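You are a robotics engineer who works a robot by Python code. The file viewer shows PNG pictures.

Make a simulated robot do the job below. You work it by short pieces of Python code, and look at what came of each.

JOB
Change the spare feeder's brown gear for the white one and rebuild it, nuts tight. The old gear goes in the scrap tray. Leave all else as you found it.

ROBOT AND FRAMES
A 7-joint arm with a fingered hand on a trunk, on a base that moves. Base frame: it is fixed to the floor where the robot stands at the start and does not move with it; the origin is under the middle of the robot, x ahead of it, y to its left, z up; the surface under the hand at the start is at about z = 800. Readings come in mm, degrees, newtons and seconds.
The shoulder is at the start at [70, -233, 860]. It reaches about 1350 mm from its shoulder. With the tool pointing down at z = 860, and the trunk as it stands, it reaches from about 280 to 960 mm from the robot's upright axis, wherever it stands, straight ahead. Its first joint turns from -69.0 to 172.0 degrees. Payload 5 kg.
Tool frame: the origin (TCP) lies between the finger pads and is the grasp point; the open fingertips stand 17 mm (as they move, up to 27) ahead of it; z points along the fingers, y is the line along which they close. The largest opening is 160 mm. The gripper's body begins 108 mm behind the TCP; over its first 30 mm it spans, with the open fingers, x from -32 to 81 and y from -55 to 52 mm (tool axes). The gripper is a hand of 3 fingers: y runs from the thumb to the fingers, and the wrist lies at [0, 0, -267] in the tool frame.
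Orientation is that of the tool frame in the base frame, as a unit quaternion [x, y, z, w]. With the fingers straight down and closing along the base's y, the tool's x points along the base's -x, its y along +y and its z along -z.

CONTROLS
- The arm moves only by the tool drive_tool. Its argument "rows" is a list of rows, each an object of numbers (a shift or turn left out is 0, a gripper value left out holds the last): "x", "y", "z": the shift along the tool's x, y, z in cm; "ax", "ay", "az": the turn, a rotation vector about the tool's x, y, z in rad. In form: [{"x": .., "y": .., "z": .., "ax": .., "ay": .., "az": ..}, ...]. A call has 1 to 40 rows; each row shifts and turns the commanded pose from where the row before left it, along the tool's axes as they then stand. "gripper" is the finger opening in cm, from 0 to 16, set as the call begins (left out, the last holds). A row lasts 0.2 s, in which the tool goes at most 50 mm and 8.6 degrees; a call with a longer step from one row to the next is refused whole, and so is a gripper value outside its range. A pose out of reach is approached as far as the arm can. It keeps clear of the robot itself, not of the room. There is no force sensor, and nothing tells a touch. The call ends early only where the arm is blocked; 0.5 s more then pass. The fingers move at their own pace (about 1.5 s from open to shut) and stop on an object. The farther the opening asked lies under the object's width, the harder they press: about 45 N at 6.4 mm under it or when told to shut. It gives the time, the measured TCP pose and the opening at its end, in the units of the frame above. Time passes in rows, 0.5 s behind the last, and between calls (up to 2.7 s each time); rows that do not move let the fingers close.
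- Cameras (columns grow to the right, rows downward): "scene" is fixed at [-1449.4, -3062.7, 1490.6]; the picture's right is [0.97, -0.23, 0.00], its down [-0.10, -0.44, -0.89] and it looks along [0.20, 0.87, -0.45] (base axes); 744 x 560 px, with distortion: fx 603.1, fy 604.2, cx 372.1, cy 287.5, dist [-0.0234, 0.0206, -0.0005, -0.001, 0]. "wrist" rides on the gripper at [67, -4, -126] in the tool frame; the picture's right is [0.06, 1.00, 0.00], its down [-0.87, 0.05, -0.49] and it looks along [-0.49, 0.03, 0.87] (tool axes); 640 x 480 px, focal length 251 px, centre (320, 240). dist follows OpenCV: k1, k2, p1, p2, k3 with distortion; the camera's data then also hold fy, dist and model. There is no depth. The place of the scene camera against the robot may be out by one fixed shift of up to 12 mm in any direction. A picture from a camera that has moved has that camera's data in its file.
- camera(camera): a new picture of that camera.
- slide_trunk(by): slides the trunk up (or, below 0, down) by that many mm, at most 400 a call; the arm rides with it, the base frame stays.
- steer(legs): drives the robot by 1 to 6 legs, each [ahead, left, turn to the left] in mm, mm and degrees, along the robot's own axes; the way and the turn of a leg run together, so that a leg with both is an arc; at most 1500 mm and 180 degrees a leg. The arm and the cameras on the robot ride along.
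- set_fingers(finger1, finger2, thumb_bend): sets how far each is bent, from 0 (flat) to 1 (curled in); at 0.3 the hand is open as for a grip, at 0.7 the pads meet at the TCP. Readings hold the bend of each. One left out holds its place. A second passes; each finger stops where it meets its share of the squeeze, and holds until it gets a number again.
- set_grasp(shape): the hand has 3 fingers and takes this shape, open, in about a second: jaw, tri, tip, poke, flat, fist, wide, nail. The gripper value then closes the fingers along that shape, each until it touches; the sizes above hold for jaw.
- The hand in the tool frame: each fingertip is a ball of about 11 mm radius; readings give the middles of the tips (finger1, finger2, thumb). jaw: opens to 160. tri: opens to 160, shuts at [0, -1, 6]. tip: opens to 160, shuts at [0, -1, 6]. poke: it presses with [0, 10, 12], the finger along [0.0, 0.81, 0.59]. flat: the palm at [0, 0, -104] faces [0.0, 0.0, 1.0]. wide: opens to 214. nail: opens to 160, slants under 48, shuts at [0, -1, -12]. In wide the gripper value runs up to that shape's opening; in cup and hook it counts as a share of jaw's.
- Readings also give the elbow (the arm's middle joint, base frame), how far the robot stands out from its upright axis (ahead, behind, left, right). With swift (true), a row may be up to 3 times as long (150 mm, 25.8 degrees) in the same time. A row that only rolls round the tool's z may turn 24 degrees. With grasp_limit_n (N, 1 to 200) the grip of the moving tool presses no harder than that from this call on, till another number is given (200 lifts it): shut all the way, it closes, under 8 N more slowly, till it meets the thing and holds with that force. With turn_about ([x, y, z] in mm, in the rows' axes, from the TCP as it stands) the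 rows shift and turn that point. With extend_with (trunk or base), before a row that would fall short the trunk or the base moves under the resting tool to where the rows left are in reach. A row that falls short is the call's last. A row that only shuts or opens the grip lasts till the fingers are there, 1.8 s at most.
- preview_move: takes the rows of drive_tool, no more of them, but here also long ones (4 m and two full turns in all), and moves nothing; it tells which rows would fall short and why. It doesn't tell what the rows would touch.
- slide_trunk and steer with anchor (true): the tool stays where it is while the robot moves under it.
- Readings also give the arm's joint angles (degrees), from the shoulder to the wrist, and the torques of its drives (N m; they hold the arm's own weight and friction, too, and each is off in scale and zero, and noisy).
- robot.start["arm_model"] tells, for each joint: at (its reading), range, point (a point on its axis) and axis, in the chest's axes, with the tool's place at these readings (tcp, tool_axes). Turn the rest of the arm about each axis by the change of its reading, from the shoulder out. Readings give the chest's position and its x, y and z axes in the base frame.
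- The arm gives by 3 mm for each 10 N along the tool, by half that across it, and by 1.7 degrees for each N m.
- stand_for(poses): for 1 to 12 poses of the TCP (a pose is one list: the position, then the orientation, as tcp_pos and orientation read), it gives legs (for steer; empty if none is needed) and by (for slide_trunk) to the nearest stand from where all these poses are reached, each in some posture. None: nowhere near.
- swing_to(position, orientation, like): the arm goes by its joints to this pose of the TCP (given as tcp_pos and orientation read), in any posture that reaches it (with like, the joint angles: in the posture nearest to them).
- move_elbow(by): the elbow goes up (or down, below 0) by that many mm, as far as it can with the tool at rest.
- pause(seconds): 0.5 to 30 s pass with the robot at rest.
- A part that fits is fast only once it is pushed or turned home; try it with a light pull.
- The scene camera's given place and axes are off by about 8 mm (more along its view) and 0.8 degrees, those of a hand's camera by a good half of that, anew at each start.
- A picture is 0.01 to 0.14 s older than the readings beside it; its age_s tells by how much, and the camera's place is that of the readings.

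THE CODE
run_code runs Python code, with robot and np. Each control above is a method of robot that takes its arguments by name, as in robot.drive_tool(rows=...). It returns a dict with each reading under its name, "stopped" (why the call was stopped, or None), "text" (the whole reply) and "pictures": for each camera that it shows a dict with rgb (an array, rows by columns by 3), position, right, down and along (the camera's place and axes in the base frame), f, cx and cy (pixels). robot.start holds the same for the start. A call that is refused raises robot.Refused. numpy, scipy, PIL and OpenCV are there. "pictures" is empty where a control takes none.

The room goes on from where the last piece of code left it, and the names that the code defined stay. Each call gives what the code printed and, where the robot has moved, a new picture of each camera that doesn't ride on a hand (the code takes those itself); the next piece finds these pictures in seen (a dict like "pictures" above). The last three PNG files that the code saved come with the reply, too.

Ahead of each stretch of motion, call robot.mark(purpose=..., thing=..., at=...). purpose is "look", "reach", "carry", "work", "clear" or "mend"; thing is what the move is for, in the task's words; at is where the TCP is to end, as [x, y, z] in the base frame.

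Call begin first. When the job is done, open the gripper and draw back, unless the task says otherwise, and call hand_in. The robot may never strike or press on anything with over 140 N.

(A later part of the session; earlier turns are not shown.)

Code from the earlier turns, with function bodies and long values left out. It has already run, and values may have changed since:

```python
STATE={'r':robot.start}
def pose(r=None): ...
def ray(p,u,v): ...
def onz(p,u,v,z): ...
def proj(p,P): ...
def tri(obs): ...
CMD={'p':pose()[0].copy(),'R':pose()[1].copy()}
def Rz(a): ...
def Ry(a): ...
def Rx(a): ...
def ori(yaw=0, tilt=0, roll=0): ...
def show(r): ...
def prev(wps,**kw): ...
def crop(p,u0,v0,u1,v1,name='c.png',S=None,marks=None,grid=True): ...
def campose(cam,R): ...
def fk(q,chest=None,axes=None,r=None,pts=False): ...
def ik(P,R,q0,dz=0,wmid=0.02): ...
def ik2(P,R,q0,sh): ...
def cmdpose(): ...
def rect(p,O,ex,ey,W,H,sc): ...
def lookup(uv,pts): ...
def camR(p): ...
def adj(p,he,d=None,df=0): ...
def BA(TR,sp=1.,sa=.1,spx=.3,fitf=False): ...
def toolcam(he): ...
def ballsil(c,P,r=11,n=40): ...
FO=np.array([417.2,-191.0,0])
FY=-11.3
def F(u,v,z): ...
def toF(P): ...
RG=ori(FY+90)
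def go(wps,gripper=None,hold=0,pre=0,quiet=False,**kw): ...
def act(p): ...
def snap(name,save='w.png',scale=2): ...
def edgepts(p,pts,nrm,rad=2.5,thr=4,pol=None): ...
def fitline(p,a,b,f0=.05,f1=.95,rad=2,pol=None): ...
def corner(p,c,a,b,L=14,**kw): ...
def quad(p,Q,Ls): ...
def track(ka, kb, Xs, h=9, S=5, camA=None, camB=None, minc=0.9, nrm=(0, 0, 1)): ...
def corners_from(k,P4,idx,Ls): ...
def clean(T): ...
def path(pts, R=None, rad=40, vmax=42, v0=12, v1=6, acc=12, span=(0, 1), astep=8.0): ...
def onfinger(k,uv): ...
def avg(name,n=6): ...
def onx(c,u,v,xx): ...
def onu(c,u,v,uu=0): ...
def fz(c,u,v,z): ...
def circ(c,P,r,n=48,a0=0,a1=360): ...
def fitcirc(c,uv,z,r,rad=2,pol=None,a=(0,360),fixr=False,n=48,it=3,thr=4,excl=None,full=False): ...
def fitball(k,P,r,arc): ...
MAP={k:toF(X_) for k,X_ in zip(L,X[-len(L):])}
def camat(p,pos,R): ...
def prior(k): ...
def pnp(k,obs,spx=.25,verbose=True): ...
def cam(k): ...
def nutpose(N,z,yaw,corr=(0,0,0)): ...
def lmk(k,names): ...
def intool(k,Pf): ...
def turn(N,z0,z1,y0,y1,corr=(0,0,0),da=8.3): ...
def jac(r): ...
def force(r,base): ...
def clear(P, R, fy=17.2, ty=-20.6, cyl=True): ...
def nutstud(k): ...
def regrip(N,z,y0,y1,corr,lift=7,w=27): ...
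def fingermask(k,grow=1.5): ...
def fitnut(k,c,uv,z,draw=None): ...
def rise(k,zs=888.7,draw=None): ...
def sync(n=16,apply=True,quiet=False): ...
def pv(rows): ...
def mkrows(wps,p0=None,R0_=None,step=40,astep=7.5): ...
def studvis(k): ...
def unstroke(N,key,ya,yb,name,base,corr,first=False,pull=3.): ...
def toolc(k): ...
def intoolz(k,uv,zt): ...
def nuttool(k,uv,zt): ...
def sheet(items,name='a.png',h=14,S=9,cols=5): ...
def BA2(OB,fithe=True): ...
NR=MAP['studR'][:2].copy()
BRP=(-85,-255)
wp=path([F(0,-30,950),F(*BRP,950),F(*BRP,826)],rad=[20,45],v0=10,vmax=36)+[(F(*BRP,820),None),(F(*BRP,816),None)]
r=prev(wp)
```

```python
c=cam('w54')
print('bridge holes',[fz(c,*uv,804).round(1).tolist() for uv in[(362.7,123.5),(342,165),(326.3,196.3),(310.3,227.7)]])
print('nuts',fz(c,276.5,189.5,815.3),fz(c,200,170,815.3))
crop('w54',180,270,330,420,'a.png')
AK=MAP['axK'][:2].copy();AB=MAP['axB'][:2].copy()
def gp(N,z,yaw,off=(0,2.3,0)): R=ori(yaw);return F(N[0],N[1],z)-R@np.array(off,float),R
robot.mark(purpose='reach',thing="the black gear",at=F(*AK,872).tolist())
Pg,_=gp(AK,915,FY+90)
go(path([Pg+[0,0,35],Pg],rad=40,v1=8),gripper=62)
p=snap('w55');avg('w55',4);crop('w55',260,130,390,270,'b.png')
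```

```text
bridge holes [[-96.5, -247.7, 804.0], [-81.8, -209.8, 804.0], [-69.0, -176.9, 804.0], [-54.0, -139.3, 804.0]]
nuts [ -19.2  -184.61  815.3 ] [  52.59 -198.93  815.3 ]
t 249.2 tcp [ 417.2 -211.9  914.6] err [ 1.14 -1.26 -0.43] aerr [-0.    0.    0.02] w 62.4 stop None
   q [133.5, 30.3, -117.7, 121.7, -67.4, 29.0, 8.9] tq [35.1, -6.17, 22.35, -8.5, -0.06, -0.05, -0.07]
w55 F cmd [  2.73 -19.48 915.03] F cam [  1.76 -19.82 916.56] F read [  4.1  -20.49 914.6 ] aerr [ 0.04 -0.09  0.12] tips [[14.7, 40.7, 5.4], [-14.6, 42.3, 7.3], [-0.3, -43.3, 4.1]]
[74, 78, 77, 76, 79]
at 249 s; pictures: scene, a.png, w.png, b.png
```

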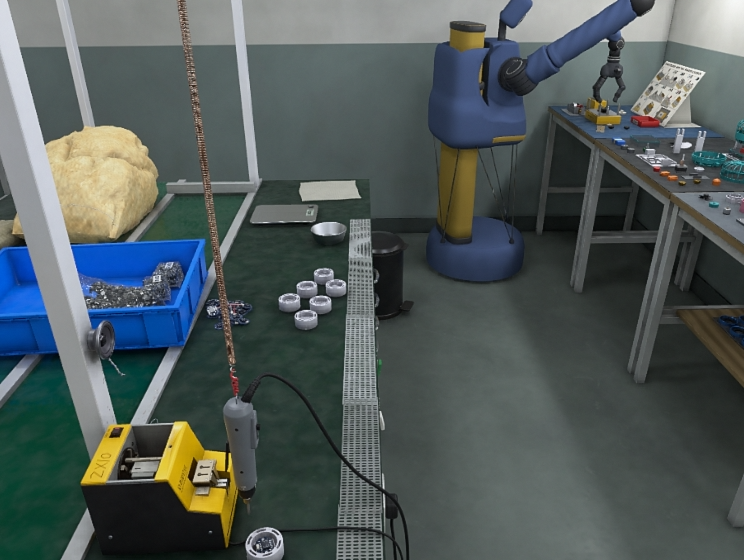

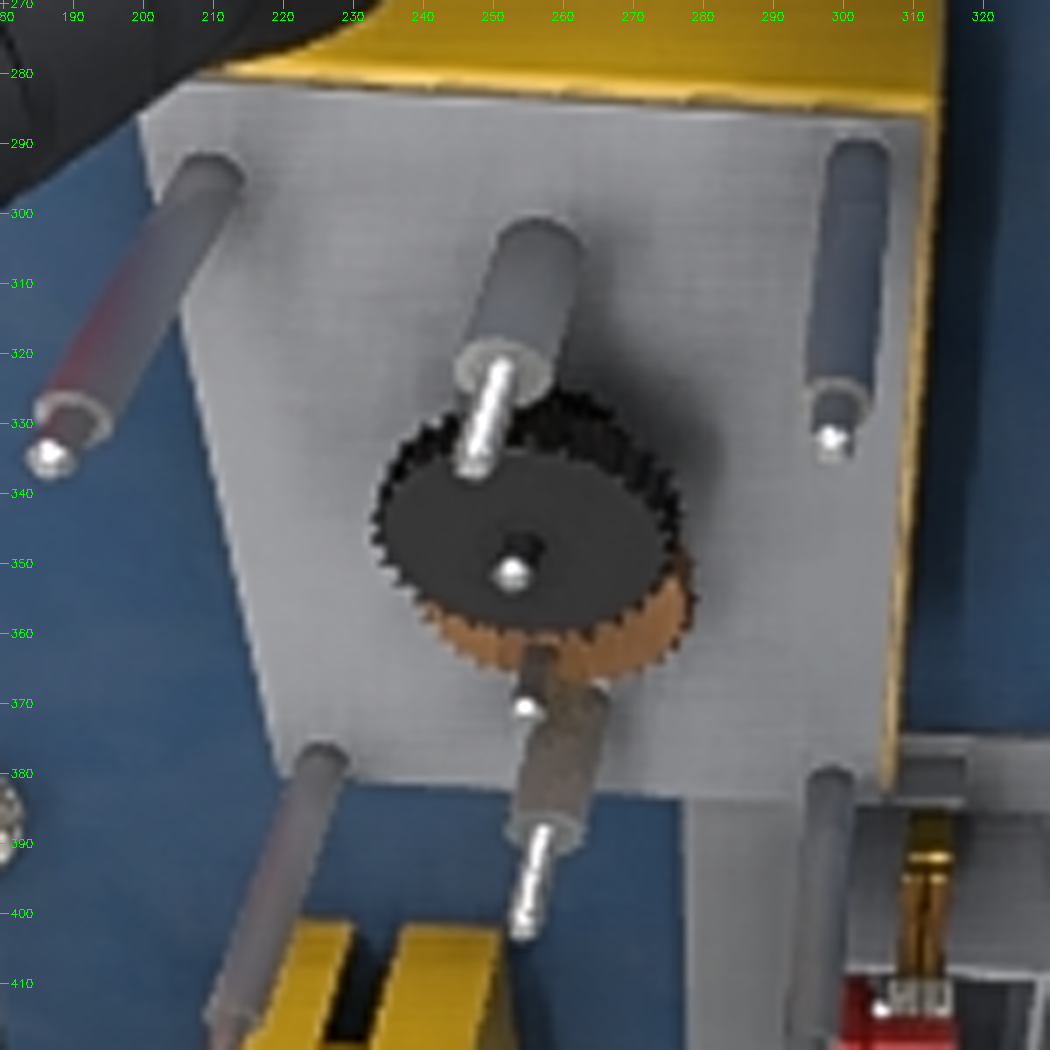

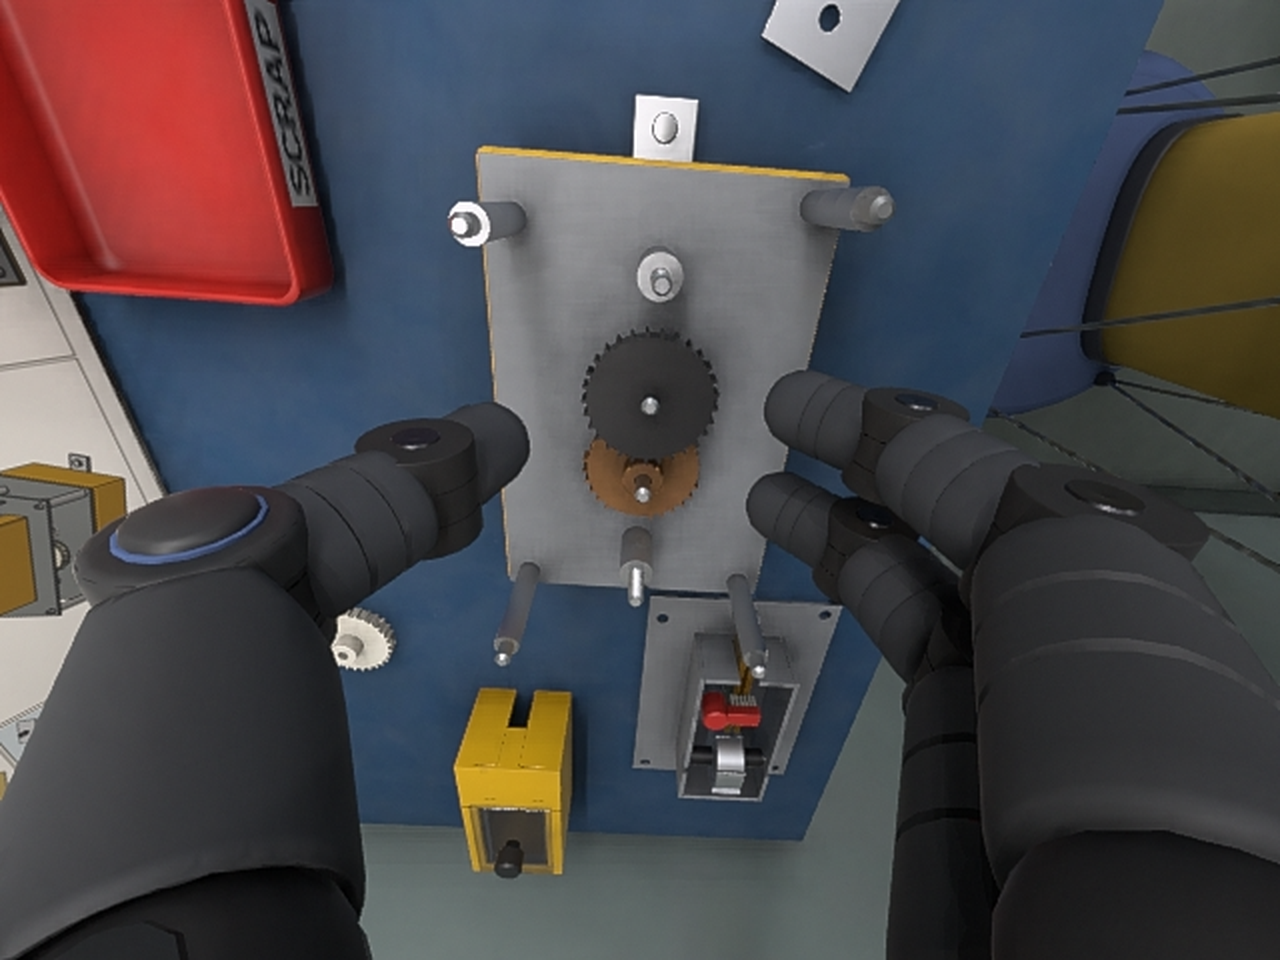

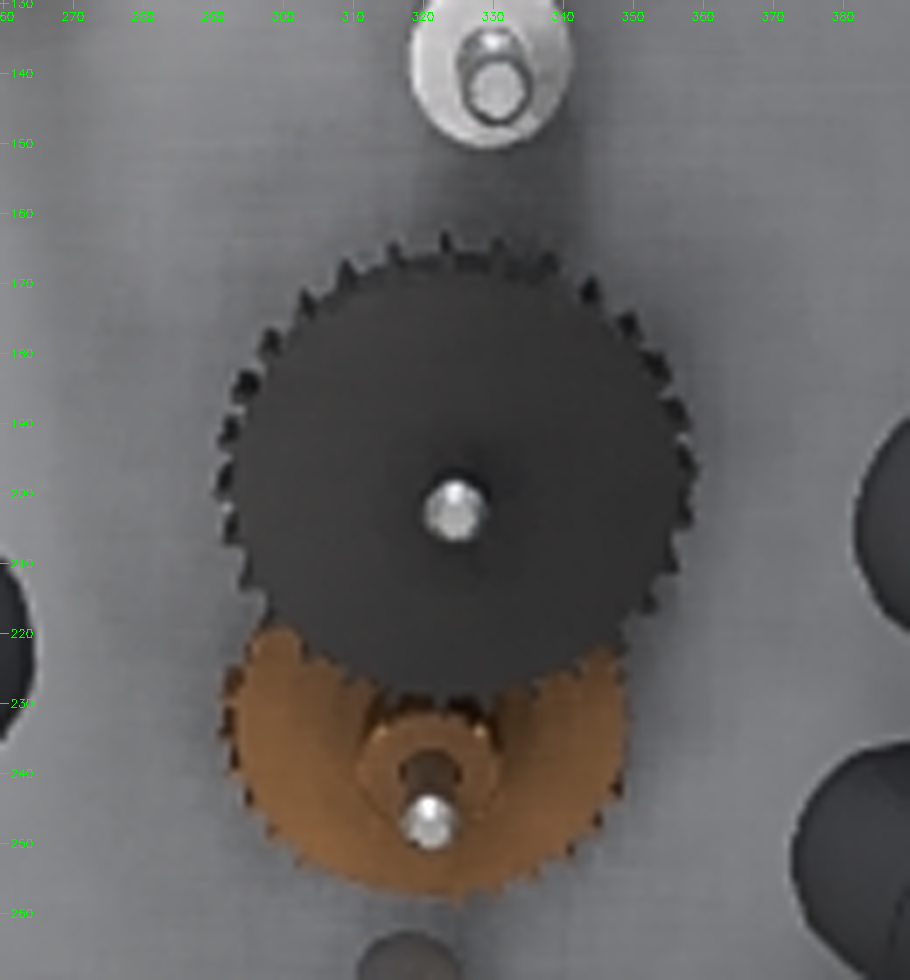

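```python
c54=pnp('w54',[(MAP['pinFR'],(186.4,335.3)),(MAP['pinNR'],(298.4,333.2)),(MAP['studR'],(247.2,336)),(MAP['axK'],(252.7,351.8)),(MAP['axB'],(254.7,371.2)),(MAP['studL'],(254.3,402.5)),(MAP['rivR'],(262.6,253))])
o=lmk('w55',['pinFR','studR']);o.update(axK=(324.5,203.3),axB=(320.7,247.7),pinNR=(441.2,103.6),studL=(317.6,300.3),rivR=(332.5,64))
c55=pnp('w55',[(MAP[n],v) for n,v in o.items()])
def onaxis(c,uv,N):
    o,d=ray(c,*uv);o=toF(o);d=d@Rz(FY);t=(np.array(N)-o[:2])@d[:2]/(d[:2]@d[:2]);return o+t*d
print('black top',onaxis(c54,(254.3,347.2),AK),'spacer top',onaxis(c54,(251.7,322.6),NR),'foot',onaxis(c54,(256.8,305),NR))
for z in(867,869,871):
    q,r_=fitcirc(c55,(324.7,198),z,21.5,rad=2,a=(0,360));print(z,fz(c55,*q,z),r_)
print('brown hub top',onaxis(c55,(320.9,240),AB),'brown wheel',[fz(c55,*uv,z).round(1).tolist() for z in(854,857) for uv in[(291.5,233),(349.5,235),(322,258)]])
print('black tips',[fz(c55,*uv,869).round(1).tolist() for uv in[(290.5,198),(359,197)]])
mk=np.vstack([proj(c54,circ(None,F(*AK,z),r_,24)) for z,r_ in((869,23.5),(861,23.5))]+[proj(c54,circ(None,F(*AB,857),23.5,24))])
crop('w54',220,310,300,380,'a.png',marks=mk)
```

```text
w54 pnp F [ -61.96 -204.35  935.41] true-cmd [-1.99  0.63  0.38] ang [ 0.02 -0.05  0.1 ] d [-0.06 -0.05  0.61 -0.11 -0.02  0.05] res px 0.72
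   pinFR [229.63 112.96] [229.21 112.45] 1.8
   studR [331.06 143.28] [330.61 142.4 ] 1.95
w55 pnp F [  2.62 -19.81 916.35] true-cmd [-0.11 -0.33  1.32] ang [-0.04 -0.1  -0.01] d [-0.23  0.4   0.77 -0.08 -0.04 -0.08] res px 0.49
black top [  0.27 -19.41 869.55] spacer top [  0.06 -59.95 871.19] foot [  0.42 -60.06 846.06]
867 [  0.46 -19.47 867.  ] 23.804391951706542
869 [  0.59 -20.23 869.  ] 23.55518891076762
871 [  0.65 -20.95 871.  ] 23.263510946202697
brown hub top [  0.73  15.55 863.94] brown wheel [[24.8, 16.2, 854.0], [-22.7, 14.9, 854.0], [-1.7, 38.9, 854.0], [24.5, 14.6, 857.0], [-22.2, 13.3, 857.0], [-1.6, 36.9, 857.0]]
black tips [[24.2, -19.3, 869.0], [-23.2, -23.1, 869.0]]
at 249 s; pictures: a.png
```

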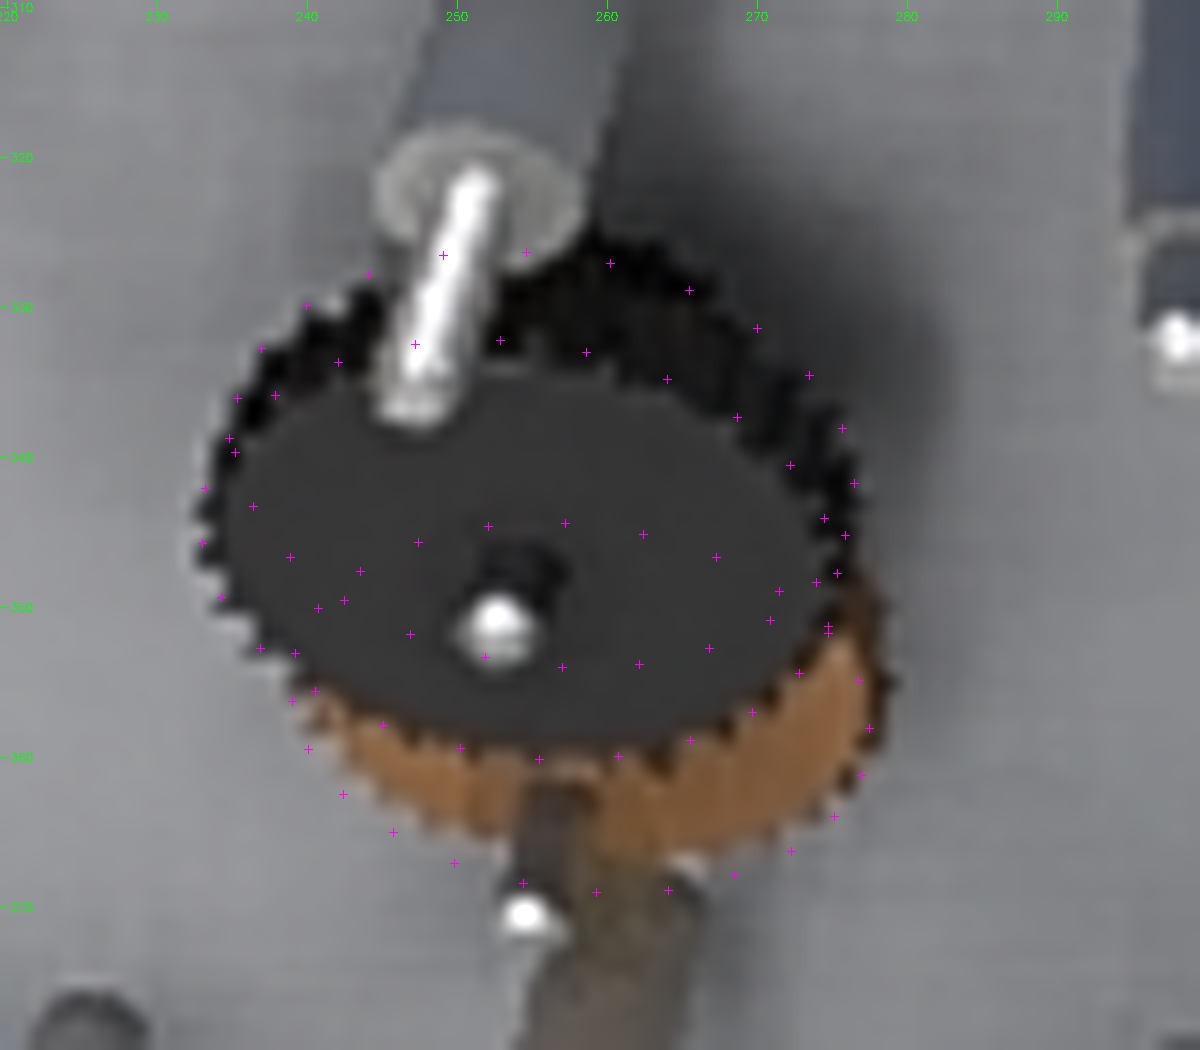

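```python
sync()
Pg,_=gp(AK,868.5,FY+90)
go(path([Pg+F(0,0.2,0)-FO],v0=12,v1=3,acc=6))
p=snap('w56',save=None);crop('w56',240,150,410,290,'a.png',S=6)
go([],gripper=0,grasp_limit_n=15)
p=snap('w57',save=None);crop('w57',240,150,410,290,'b.png',S=6);print(force(STATE['r'],[36.5,-6.7,22.5,-7.5,-.1,0,-.2]))
```

```text
sync: cmd-mine F [ 0.05 -0.   -0.07] [-0.   -0.01 -0.  ] tips [[15.0, 41.0, 5.9], [-15.1, 42.0, 7.0], [0.1, -43.1, 5.2]] rms 0.24
t 250.4 tcp [ 415.4 -208.5  870.5] err [-0.76  1.96  2.04] aerr [ 0.16 -0.01  0.02] w 62.4 stop None
   q [130.2, 30.0, -119.0, 123.0, -65.5, 24.6, 10.4] tq [37.72, -6.86, 23.17, -6.91, -0.11, 0.03, -0.22]
w56 F cmd [  2.79 -19.28 868.46] F cam [  1.37 -18.89 871.5 ] F read [  1.66 -17.51 870.5 ] aerr [-0.01 -0.11  0.1 ] tips [[14.7, 40.7, 5.4], [-14.6, 42.3, 7.3], [-0.3, -43.3, 4.1]]
t 251.9 tcp [ 415.2 -208.6  870.6] err [-0.96  1.86  2.14] aerr [ 0.16 -0.01  0.02] w 36.8 stop None
   q [130.2, 30.0, -119.0, 123.0, -65.5, 24.6, 10.4] tq [36.47, -7.07, 23.37, -7.24, -0.02, 0.2, -0.17]
w57 F cmd [  2.79 -19.28 868.46] F cam [  1.25 -19.09 871.63] F read [  1.49 -17.65 870.6 ] aerr [ 0.01 -0.13  0.1 ] tips [[15.6, 28.6, 6.1], [-14.8, 27.0, 4.9], [-0.5, -30.2, 4.6]]
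[-0.83  0.16  0.95]
at 252 s; pictures: scene, a.png, b.png
```

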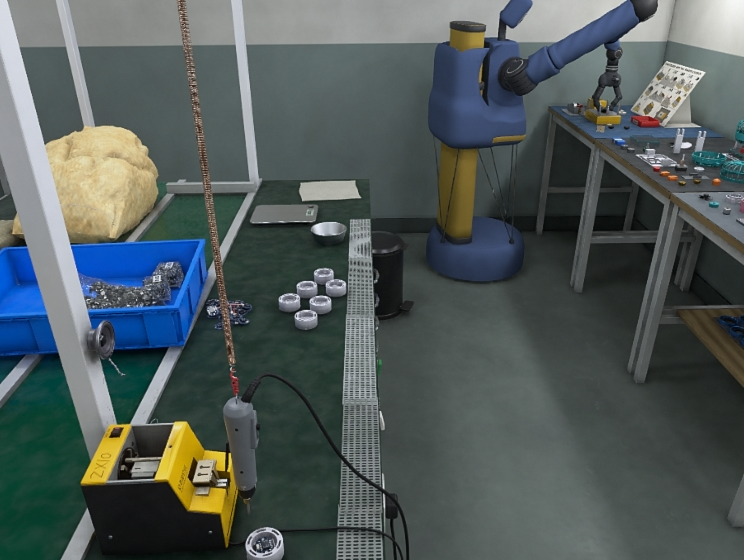

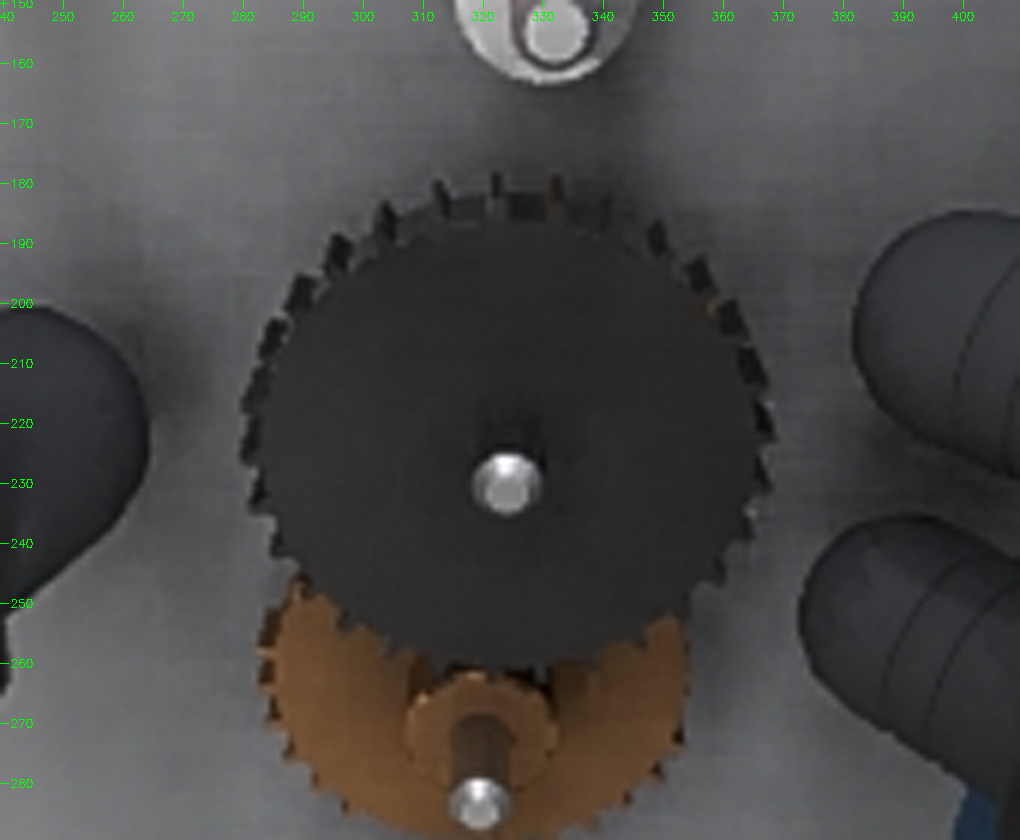

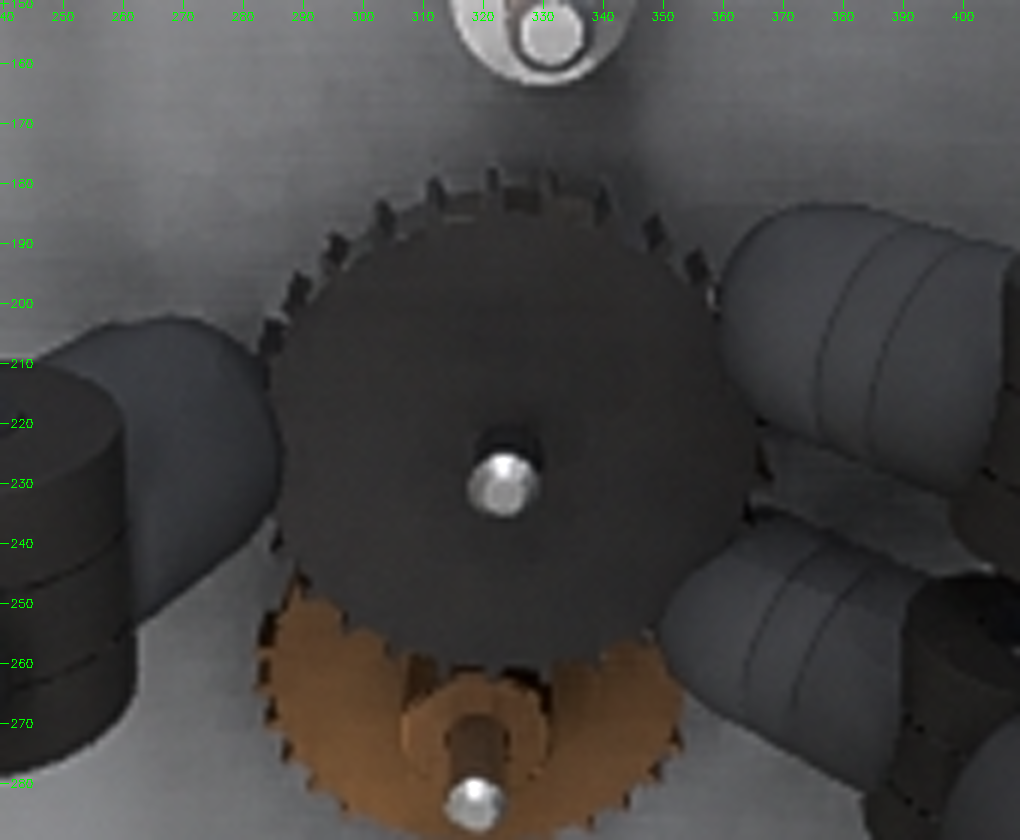

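```python
KP=(20,-275)
robot.mark(purpose='carry',thing="the black gear",at=F(*KP,826).tolist())
P0=CMD['p'].copy()
r=go([(P0+[0,0,8],None,4),(P0+[0,0,32],None,8),(P0+[0,0,46],None,14)]);print(force(r,[36.5,-6.7,22.5,-9,-.1,0,-.2]))
p=snap('w58',save=None);crop('w58',240,150,410,290,'b.png',S=6)
```

```text
t 253.7 tcp [ 415.6 -209.3  915.2] err [-0.55  1.16  0.74] aerr [ 0.16 -0.01  0.02] w 35.9 stop None
   q [133.6, 30.3, -117.8, 121.8, -67.1, 29.0, 9.2] tq [35.44, -8.02, 22.48, -8.72, -0.11, 0.11, -0.12]
[-0.45  0.05 -1.36]
w58 F cmd [  2.78 -19.28 914.46] F cam [  0.56 -20.56 916.27] F read [  2.02 -18.26 915.2 ] aerr [ 0.14 -0.08  0.14] tips [[15.6, 28.6, 6.1], [-14.8, 27.0, 4.9], [0.1, -29.0, 3.9]]
at 254 s; pictures: scene, b.png
```

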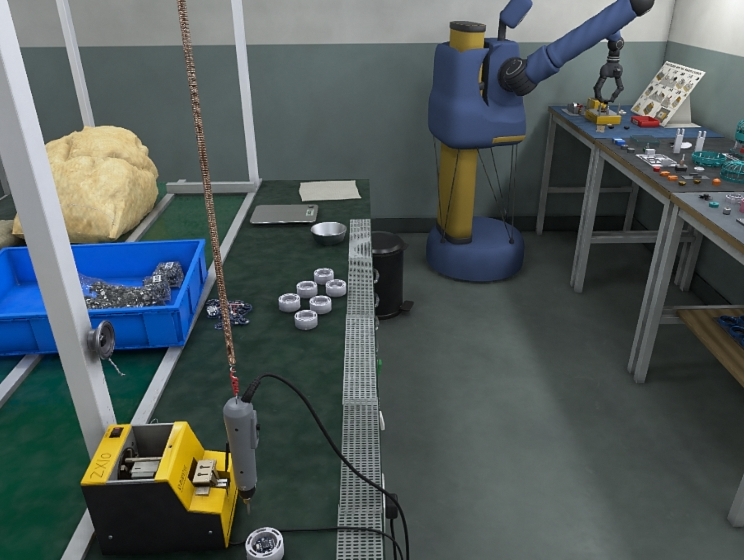

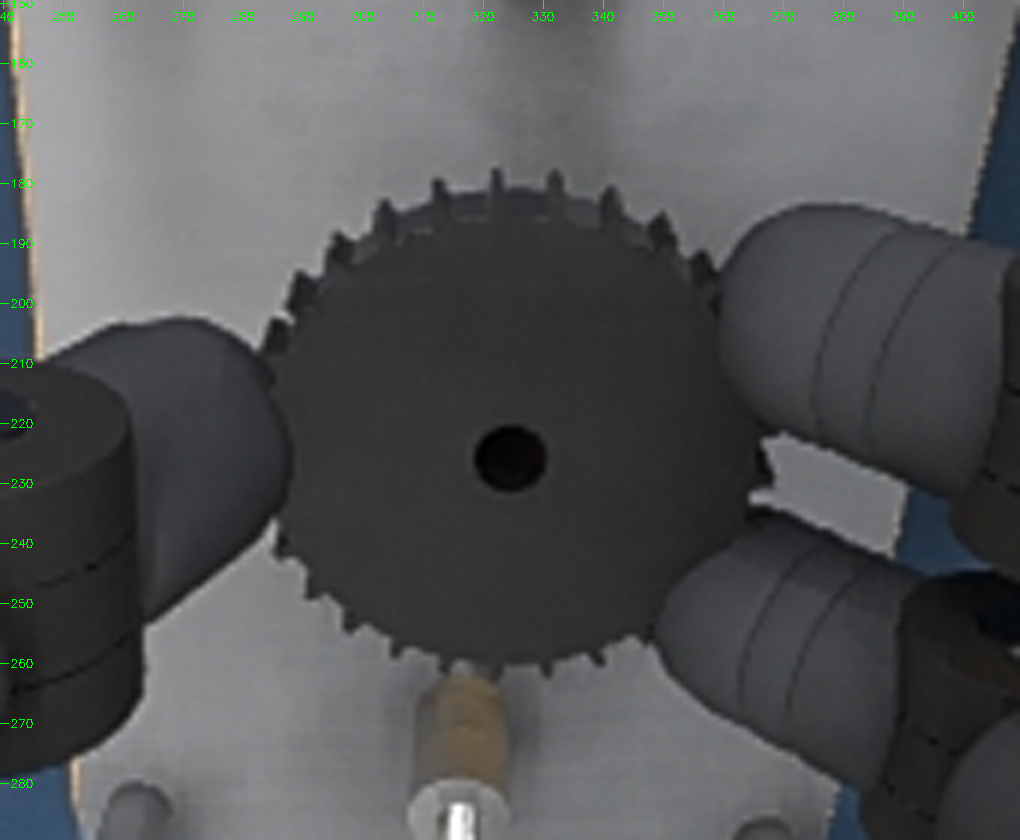

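```python
go(path([CMD['p']+[0,0,35],F(*KP,950),F(*KP,836)],rad=[30,45],v0=12,vmax=36)+[(F(*KP,830),None),(F(*KP,825.5),None)])
p=snap('w59',save=None);crop('w59',240,150,410,290,'a.png',S=6)
```

```text
t 257.2 tcp [ 383.6 -463.5  826.4] err [0.7  1.07 0.94] aerr [ 0.16 -0.01  0.02] w 36.4 stop None
   q [137.2, 55.1, -133.6, 127.6, -72.8, 17.9, -13.8] tq [29.69, -17.49, 23.57, -4.62, -0.3, 0.11, -0.2]
w59 F cmd [  19.97 -274.99  825.46] F cam [  18.4  -274.69  825.59] F read [  20.45 -273.8   826.4 ] aerr [ 0.14 -0.18  0.07] tips [[15.6, 28.6, 6.1], [-14.8, 27.0, 4.9], [0.1, -29.0, 3.9]]
at 257 s; pictures: scene, a.png
```

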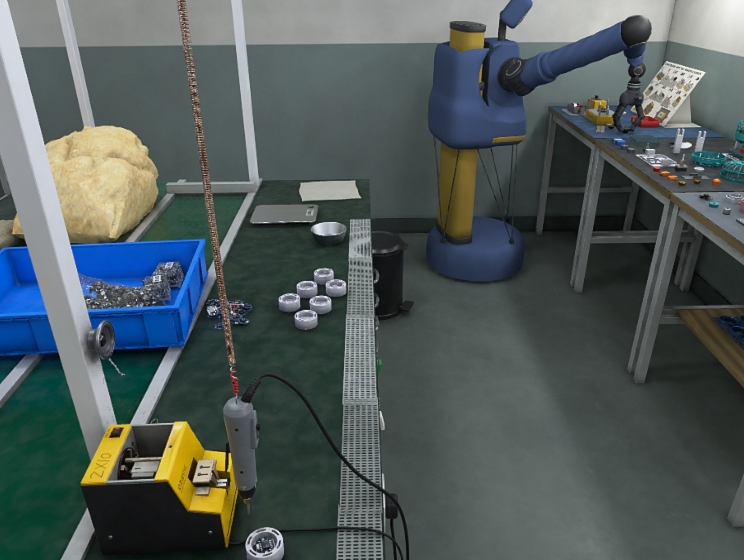

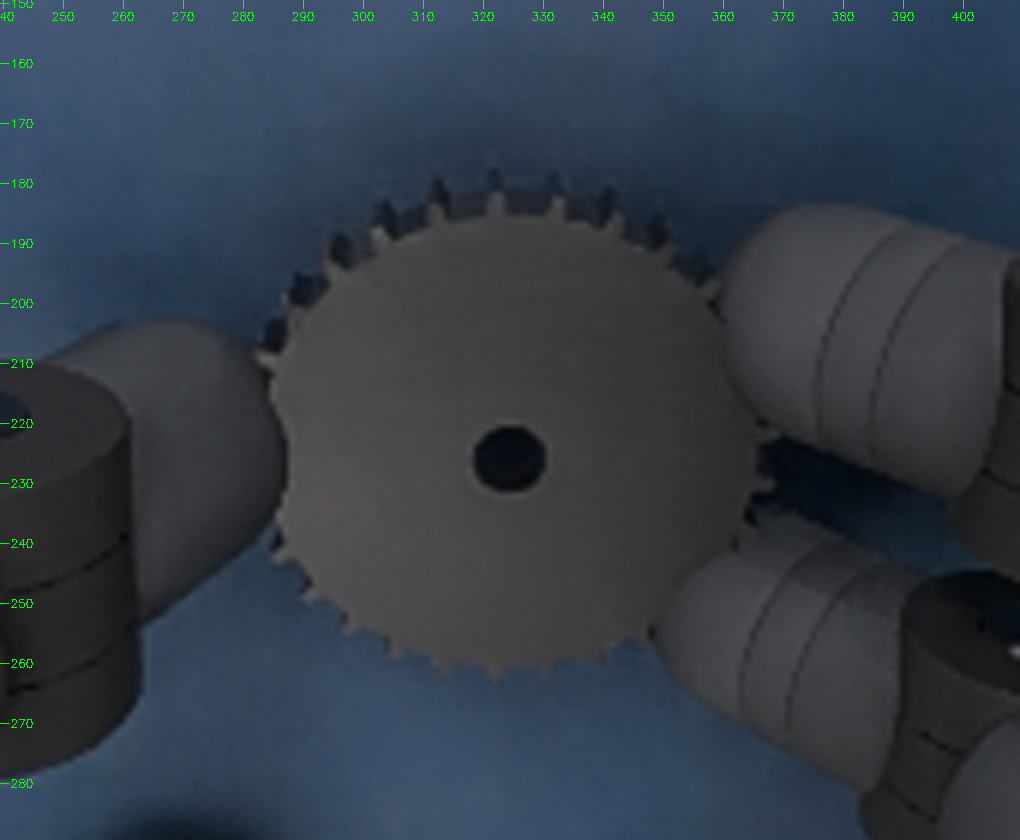

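```python
robot.mark(purpose='clear',thing="the black gear",at=F(*KP,870).tolist())
go([(F(*KP,824.7),None)],gripper=60,hold=2)
p=snap('w60',save=None);crop('w60',240,150,410,290,'a.png',S=6)
robot.mark(purpose='reach',thing="the brown gear",at=F(*AB,862).tolist())
go(path([F(*KP,955),F(AB[0],AB[1]-10,950),F(*AB,935)],rad=[55,15],v1=8))
r=robot.set_grasp(shape='nail');STATE['r']=r;print(r['text'])
go([(F(*AB,925),None)],gripper=56,hold=5)
p=snap('w61')
```

```text
t 258.8 tcp [ 382.7 -463.6  824. ] err [-0.2   0.97 -0.66] aerr [ 0.16 -0.01  0.02] w 59.7 stop None
   q [137.1, 55.0, -133.6, 127.6, -72.7, 17.8, -13.8] tq [29.65, -17.43, 23.2, -4.74, -0.09, 0.04, -0.19]
w60 F cmd [  19.97 -274.99  824.66] F cam [  18.78 -274.83  824.97] F read [  19.58 -274.08  824.  ] aerr [ 0.04 -0.17  0.1 ] tips [[15.3, 40.4, 5.2], [-15.7, 41.4, 7.6], [0.2, -41.1, 4.5]]
t 261.8 tcp [ 421.8 -176.9  935.2] err [ 1.09 -1.02  0.24] aerr [0.02 0.17 0.02] w 59.8 stop None
   q [134.3, 26.8, -116.3, 119.2, -67.1, 31.5, 10.6] tq [36.29, -5.21, 23.01, -9.66, -0.09, -0.03, -0.21]
clock: 262.7
tcp_pos: [421.8, -177.0, 935.4]
orientation: [-0.634, 0.773, 0.001, 0.001]
width: 159.5
shape: nail
bend: [0.31, 0.3, 0.32]
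fingertips: [[15.0, 90.5, 7.1], [-15.1, 88.6, 6.9], [0.3, -89.4, 6.1]]
joint angles: [134.3, 26.9, -116.3, 119.2, -67.0, 31.5, 10.5]
joint torques: [36.25, -5.8, 21.99, -9.62, -0.12, 0.04, -0.03]
elbow: [243.1, -561.8, 1407.7]
trunk travel left (down, up): [-450.0, 490.0]
robot x, y, heading: [-207.2, -100.9, -0.5]
stands out: [733.0, 280.0, 280.0, 552.0]
chest position: [-200.8, -102.8, 1058.6]
chest axes: [[1.0, -0.0072, -0.004], [0.0072, 1.0, 0.003], [0.004, -0.003, 1.0]]
t 264.4 tcp [ 419.7 -177.1  926.6] err [-1.01 -1.22  1.64] aerr [ 0.16 -0.01  0.02] w 64.4 stop None
   q [133.6, 27.0, -116.3, 119.8, -66.8, 30.5, 11.0] tq [36.88, -6.33, 21.79, -9.09, -0.05, 0.08, -0.15]
w61 F cmd [  0.48  15.52 924.96] F cam [ -0.61  15.11 927.22] F read [ -0.27  14.12 926.6 ] aerr [ 0.19 -0.05  0.06] tips [[15.7, 38.7, -4.6], [-15.4, 39.8, -3.9], [0.1, -50.2, 3.8]]
at 264 s; pictures: scene, a.png, w.png
```

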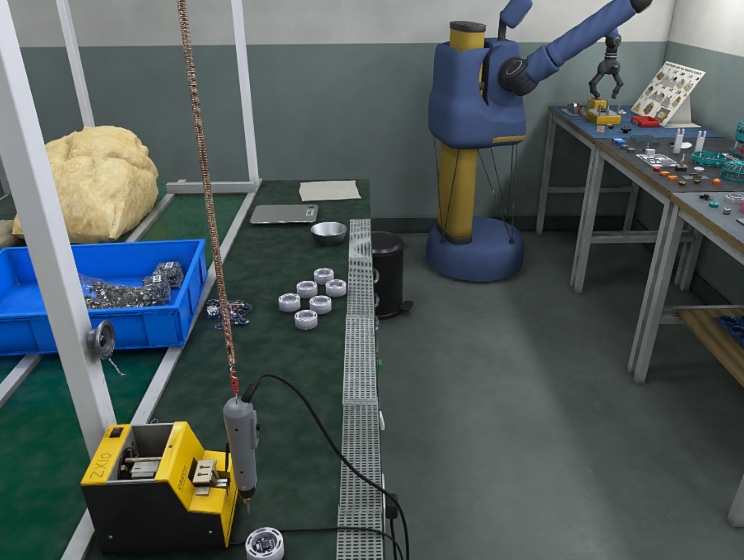

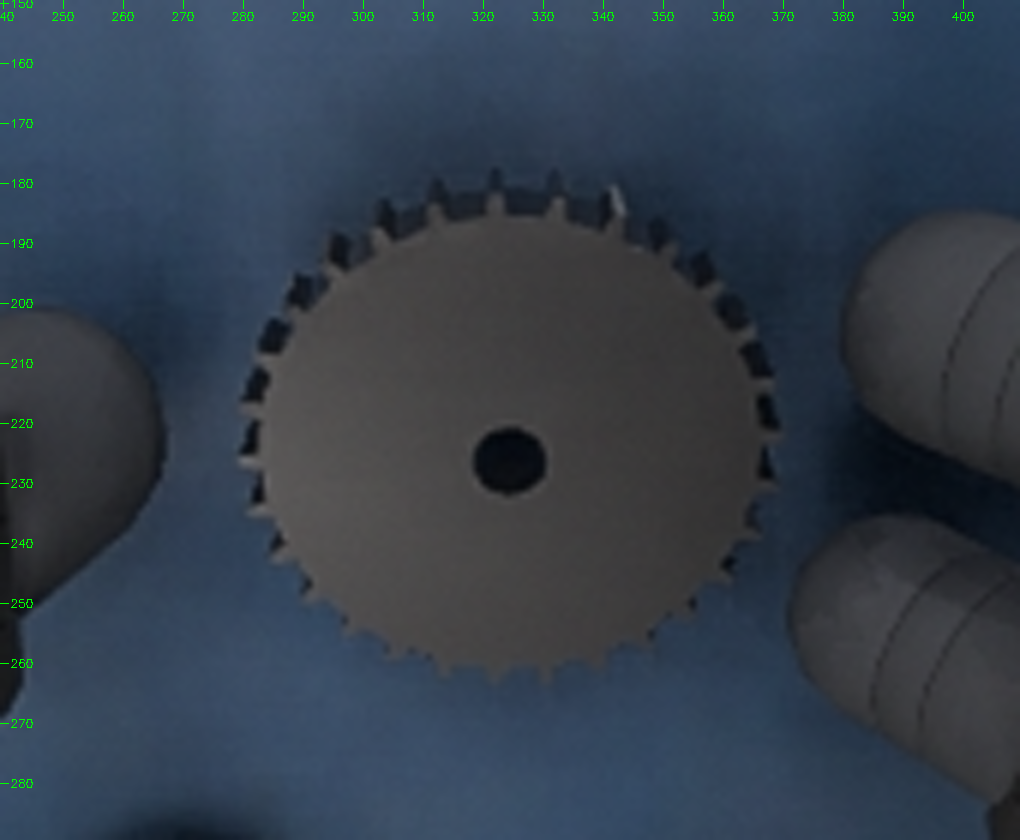

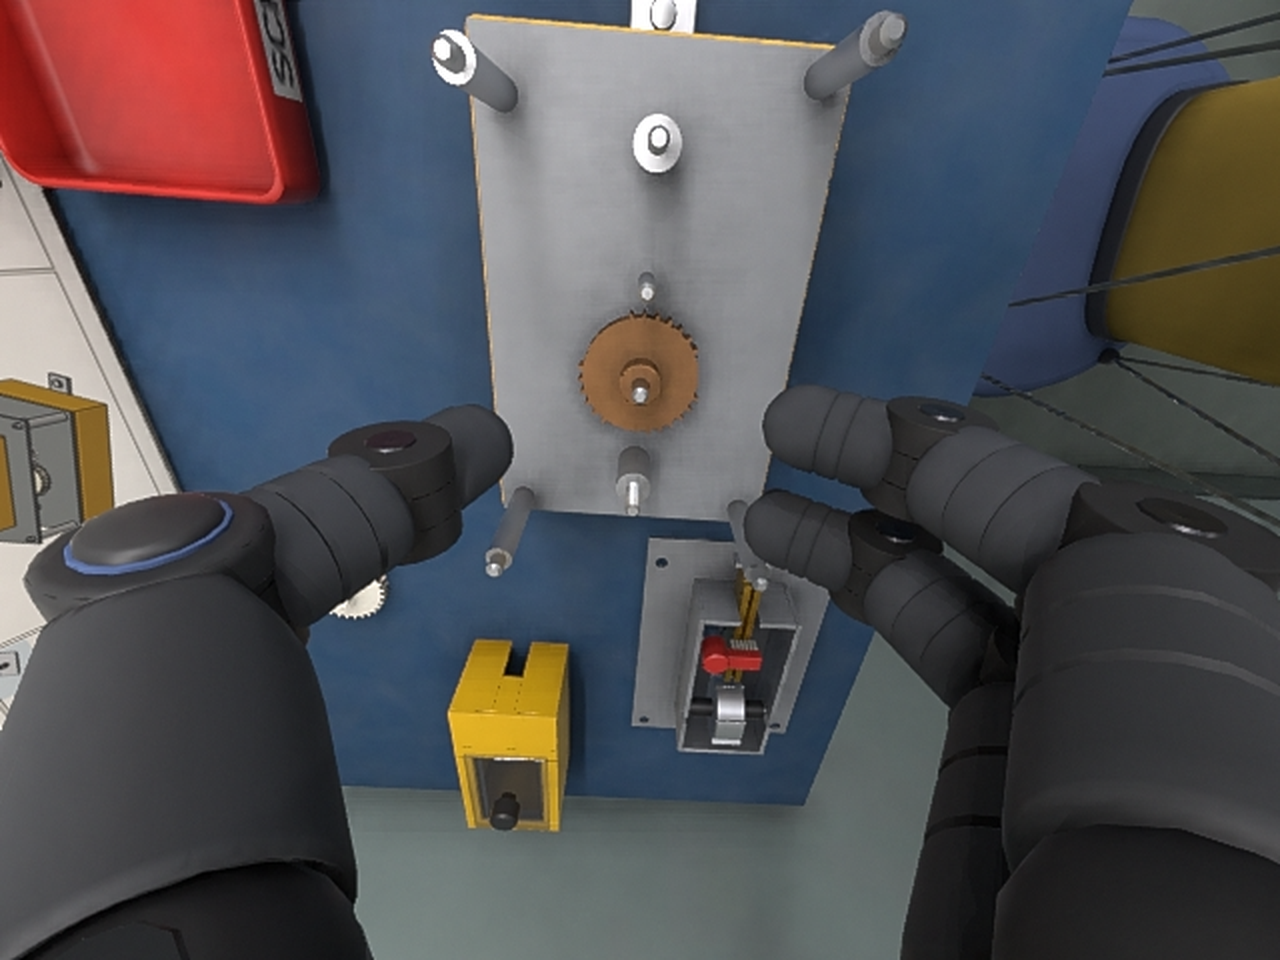

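```python
sync()
p=snap('w62');avg('w62',3);crop('w62',150,160,510,340,'a.png')
```

```text
sync: cmd-mine F [-0.08  0.03 -0.01] [0.   0.01 0.  ] tips [[14.9, 39.0, -6.1], [-15.0, 38.9, -4.9], [0.0, -45.0, 1.1]] rms 0.26
w62 F cmd [  0.4   15.55 924.94] F cam [ -0.61  15.11 927.22] F read [ -0.27  14.12 926.6 ] aerr [ 0.19 -0.07  0.05] tips [[15.7, 38.7, -4.6], [-15.4, 39.8, -3.9], [0.1, -50.2, 3.8]]
[79, 83, 76, 80]
at 264 s; pictures: scene, w.png, a.png
```

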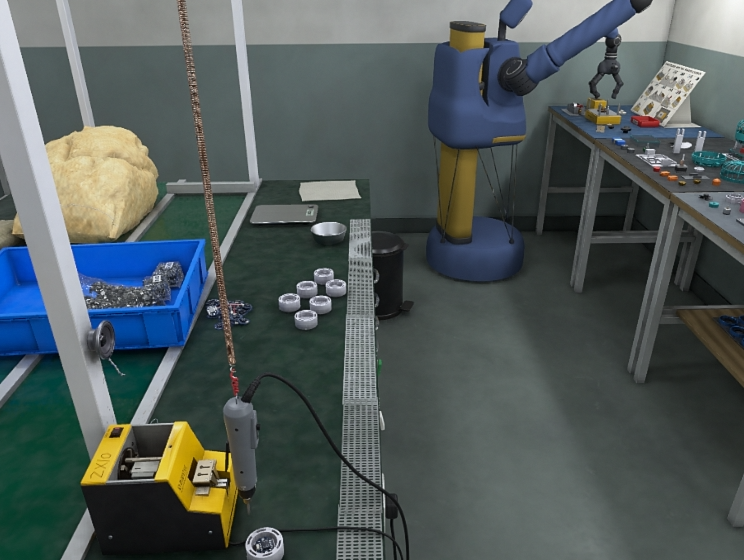

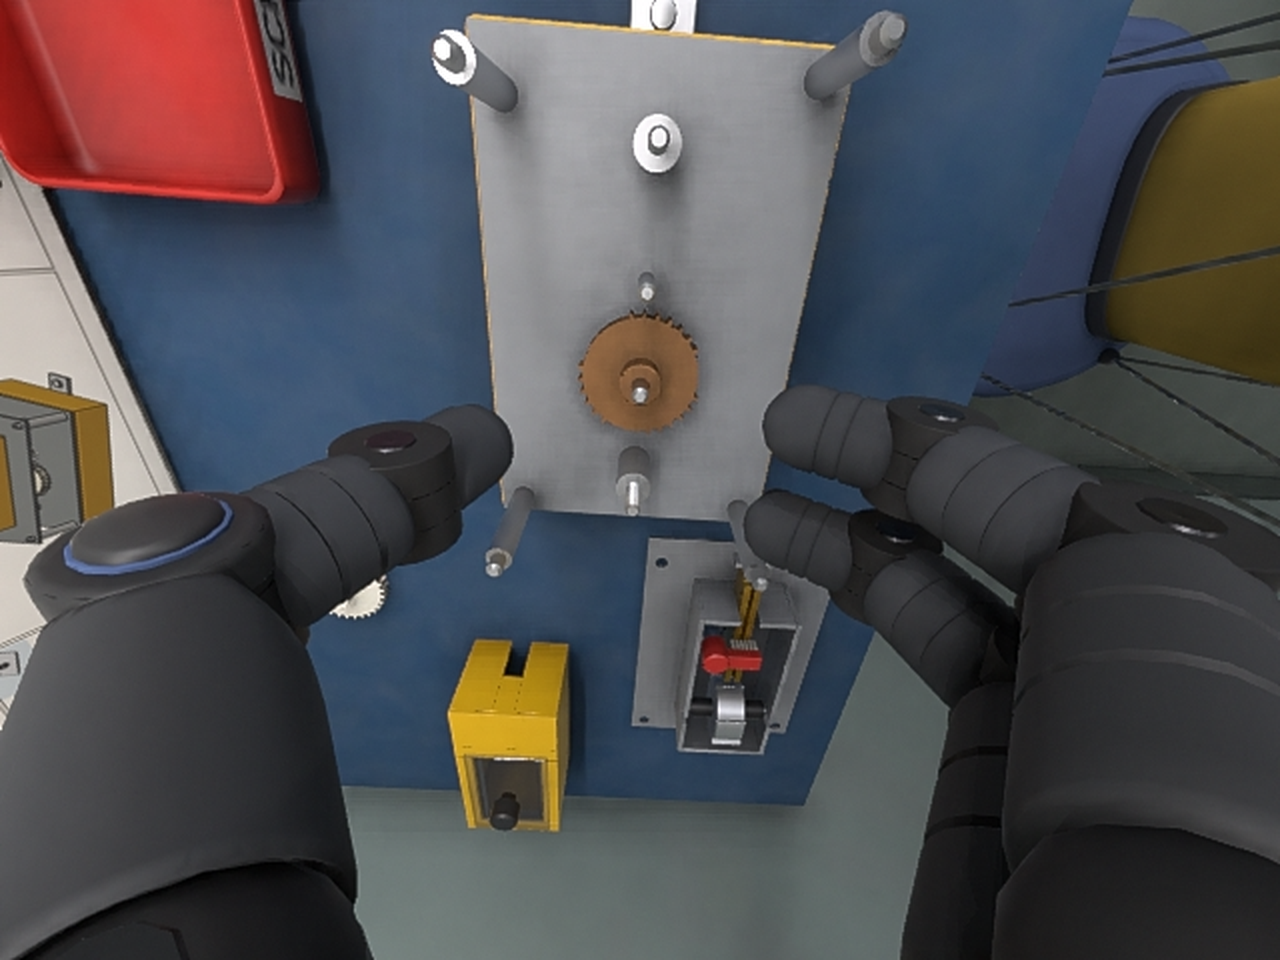

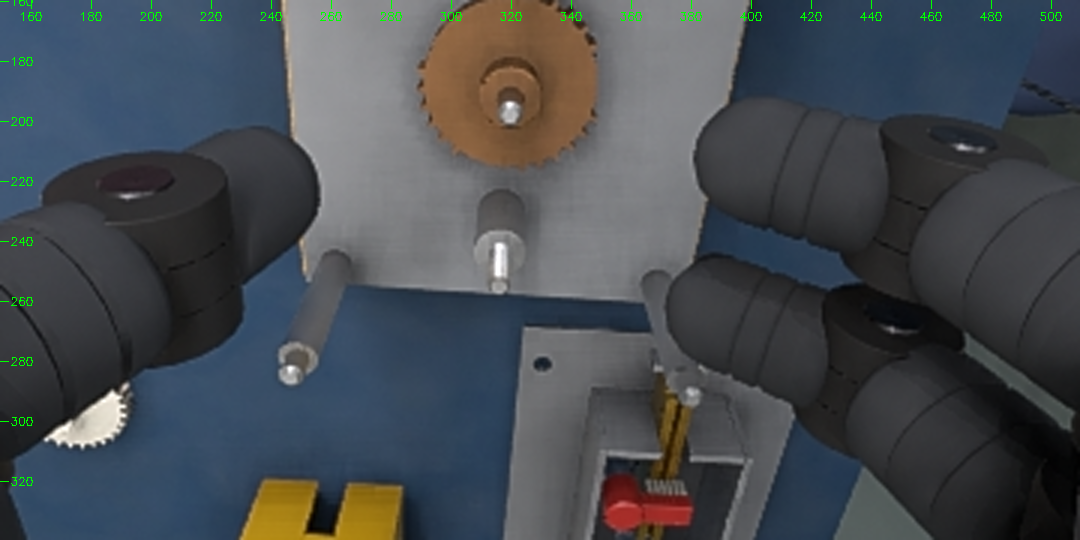

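```python
Pg,_=gp(AB,885,FY+90,off=(0,1.8,0))
go(path([Pg+F(0.6,0,0)-FO],v0=12,v1=5,acc=6),gripper=48,hold=2)
sync()
p=snap('w63');avg('w63',3);crop('w63',200,150,470,310,'a.png')
```

```text
t 265.9 tcp [ 423.  -175.5  885.9] err [-0.09  0.83  0.86] aerr [ 0.16 -0.02  0.02] w 48.6 stop None
   q [130.6, 26.6, -117.6, 120.5, -65.1, 26.7, 11.9] tq [38.12, -4.29, 22.41, -7.93, 0.0, 0.01, -0.13]
sync: cmd-mine F [0.03 0.06 0.05] [ 0.01 -0.01  0.01] tips [[15.0, 34.0, -10.9], [-15.0, 34.0, -12.0], [-0.1, -35.9, -13.0]] rms 0.28
w63 F cmd [  2.93  15.6  885.09] F cam [  3.35  16.5  886.23] F read [  2.65  16.34 885.9 ] aerr [ 0.08 -0.19  0.09] tips [[14.9, 34.5, -12.1], [-14.9, 34.0, -11.1], [0.1, -36.1, -13.3]]
[82, 80, 77, 78]
at 266 s; pictures: scene, w.png, a.png
```

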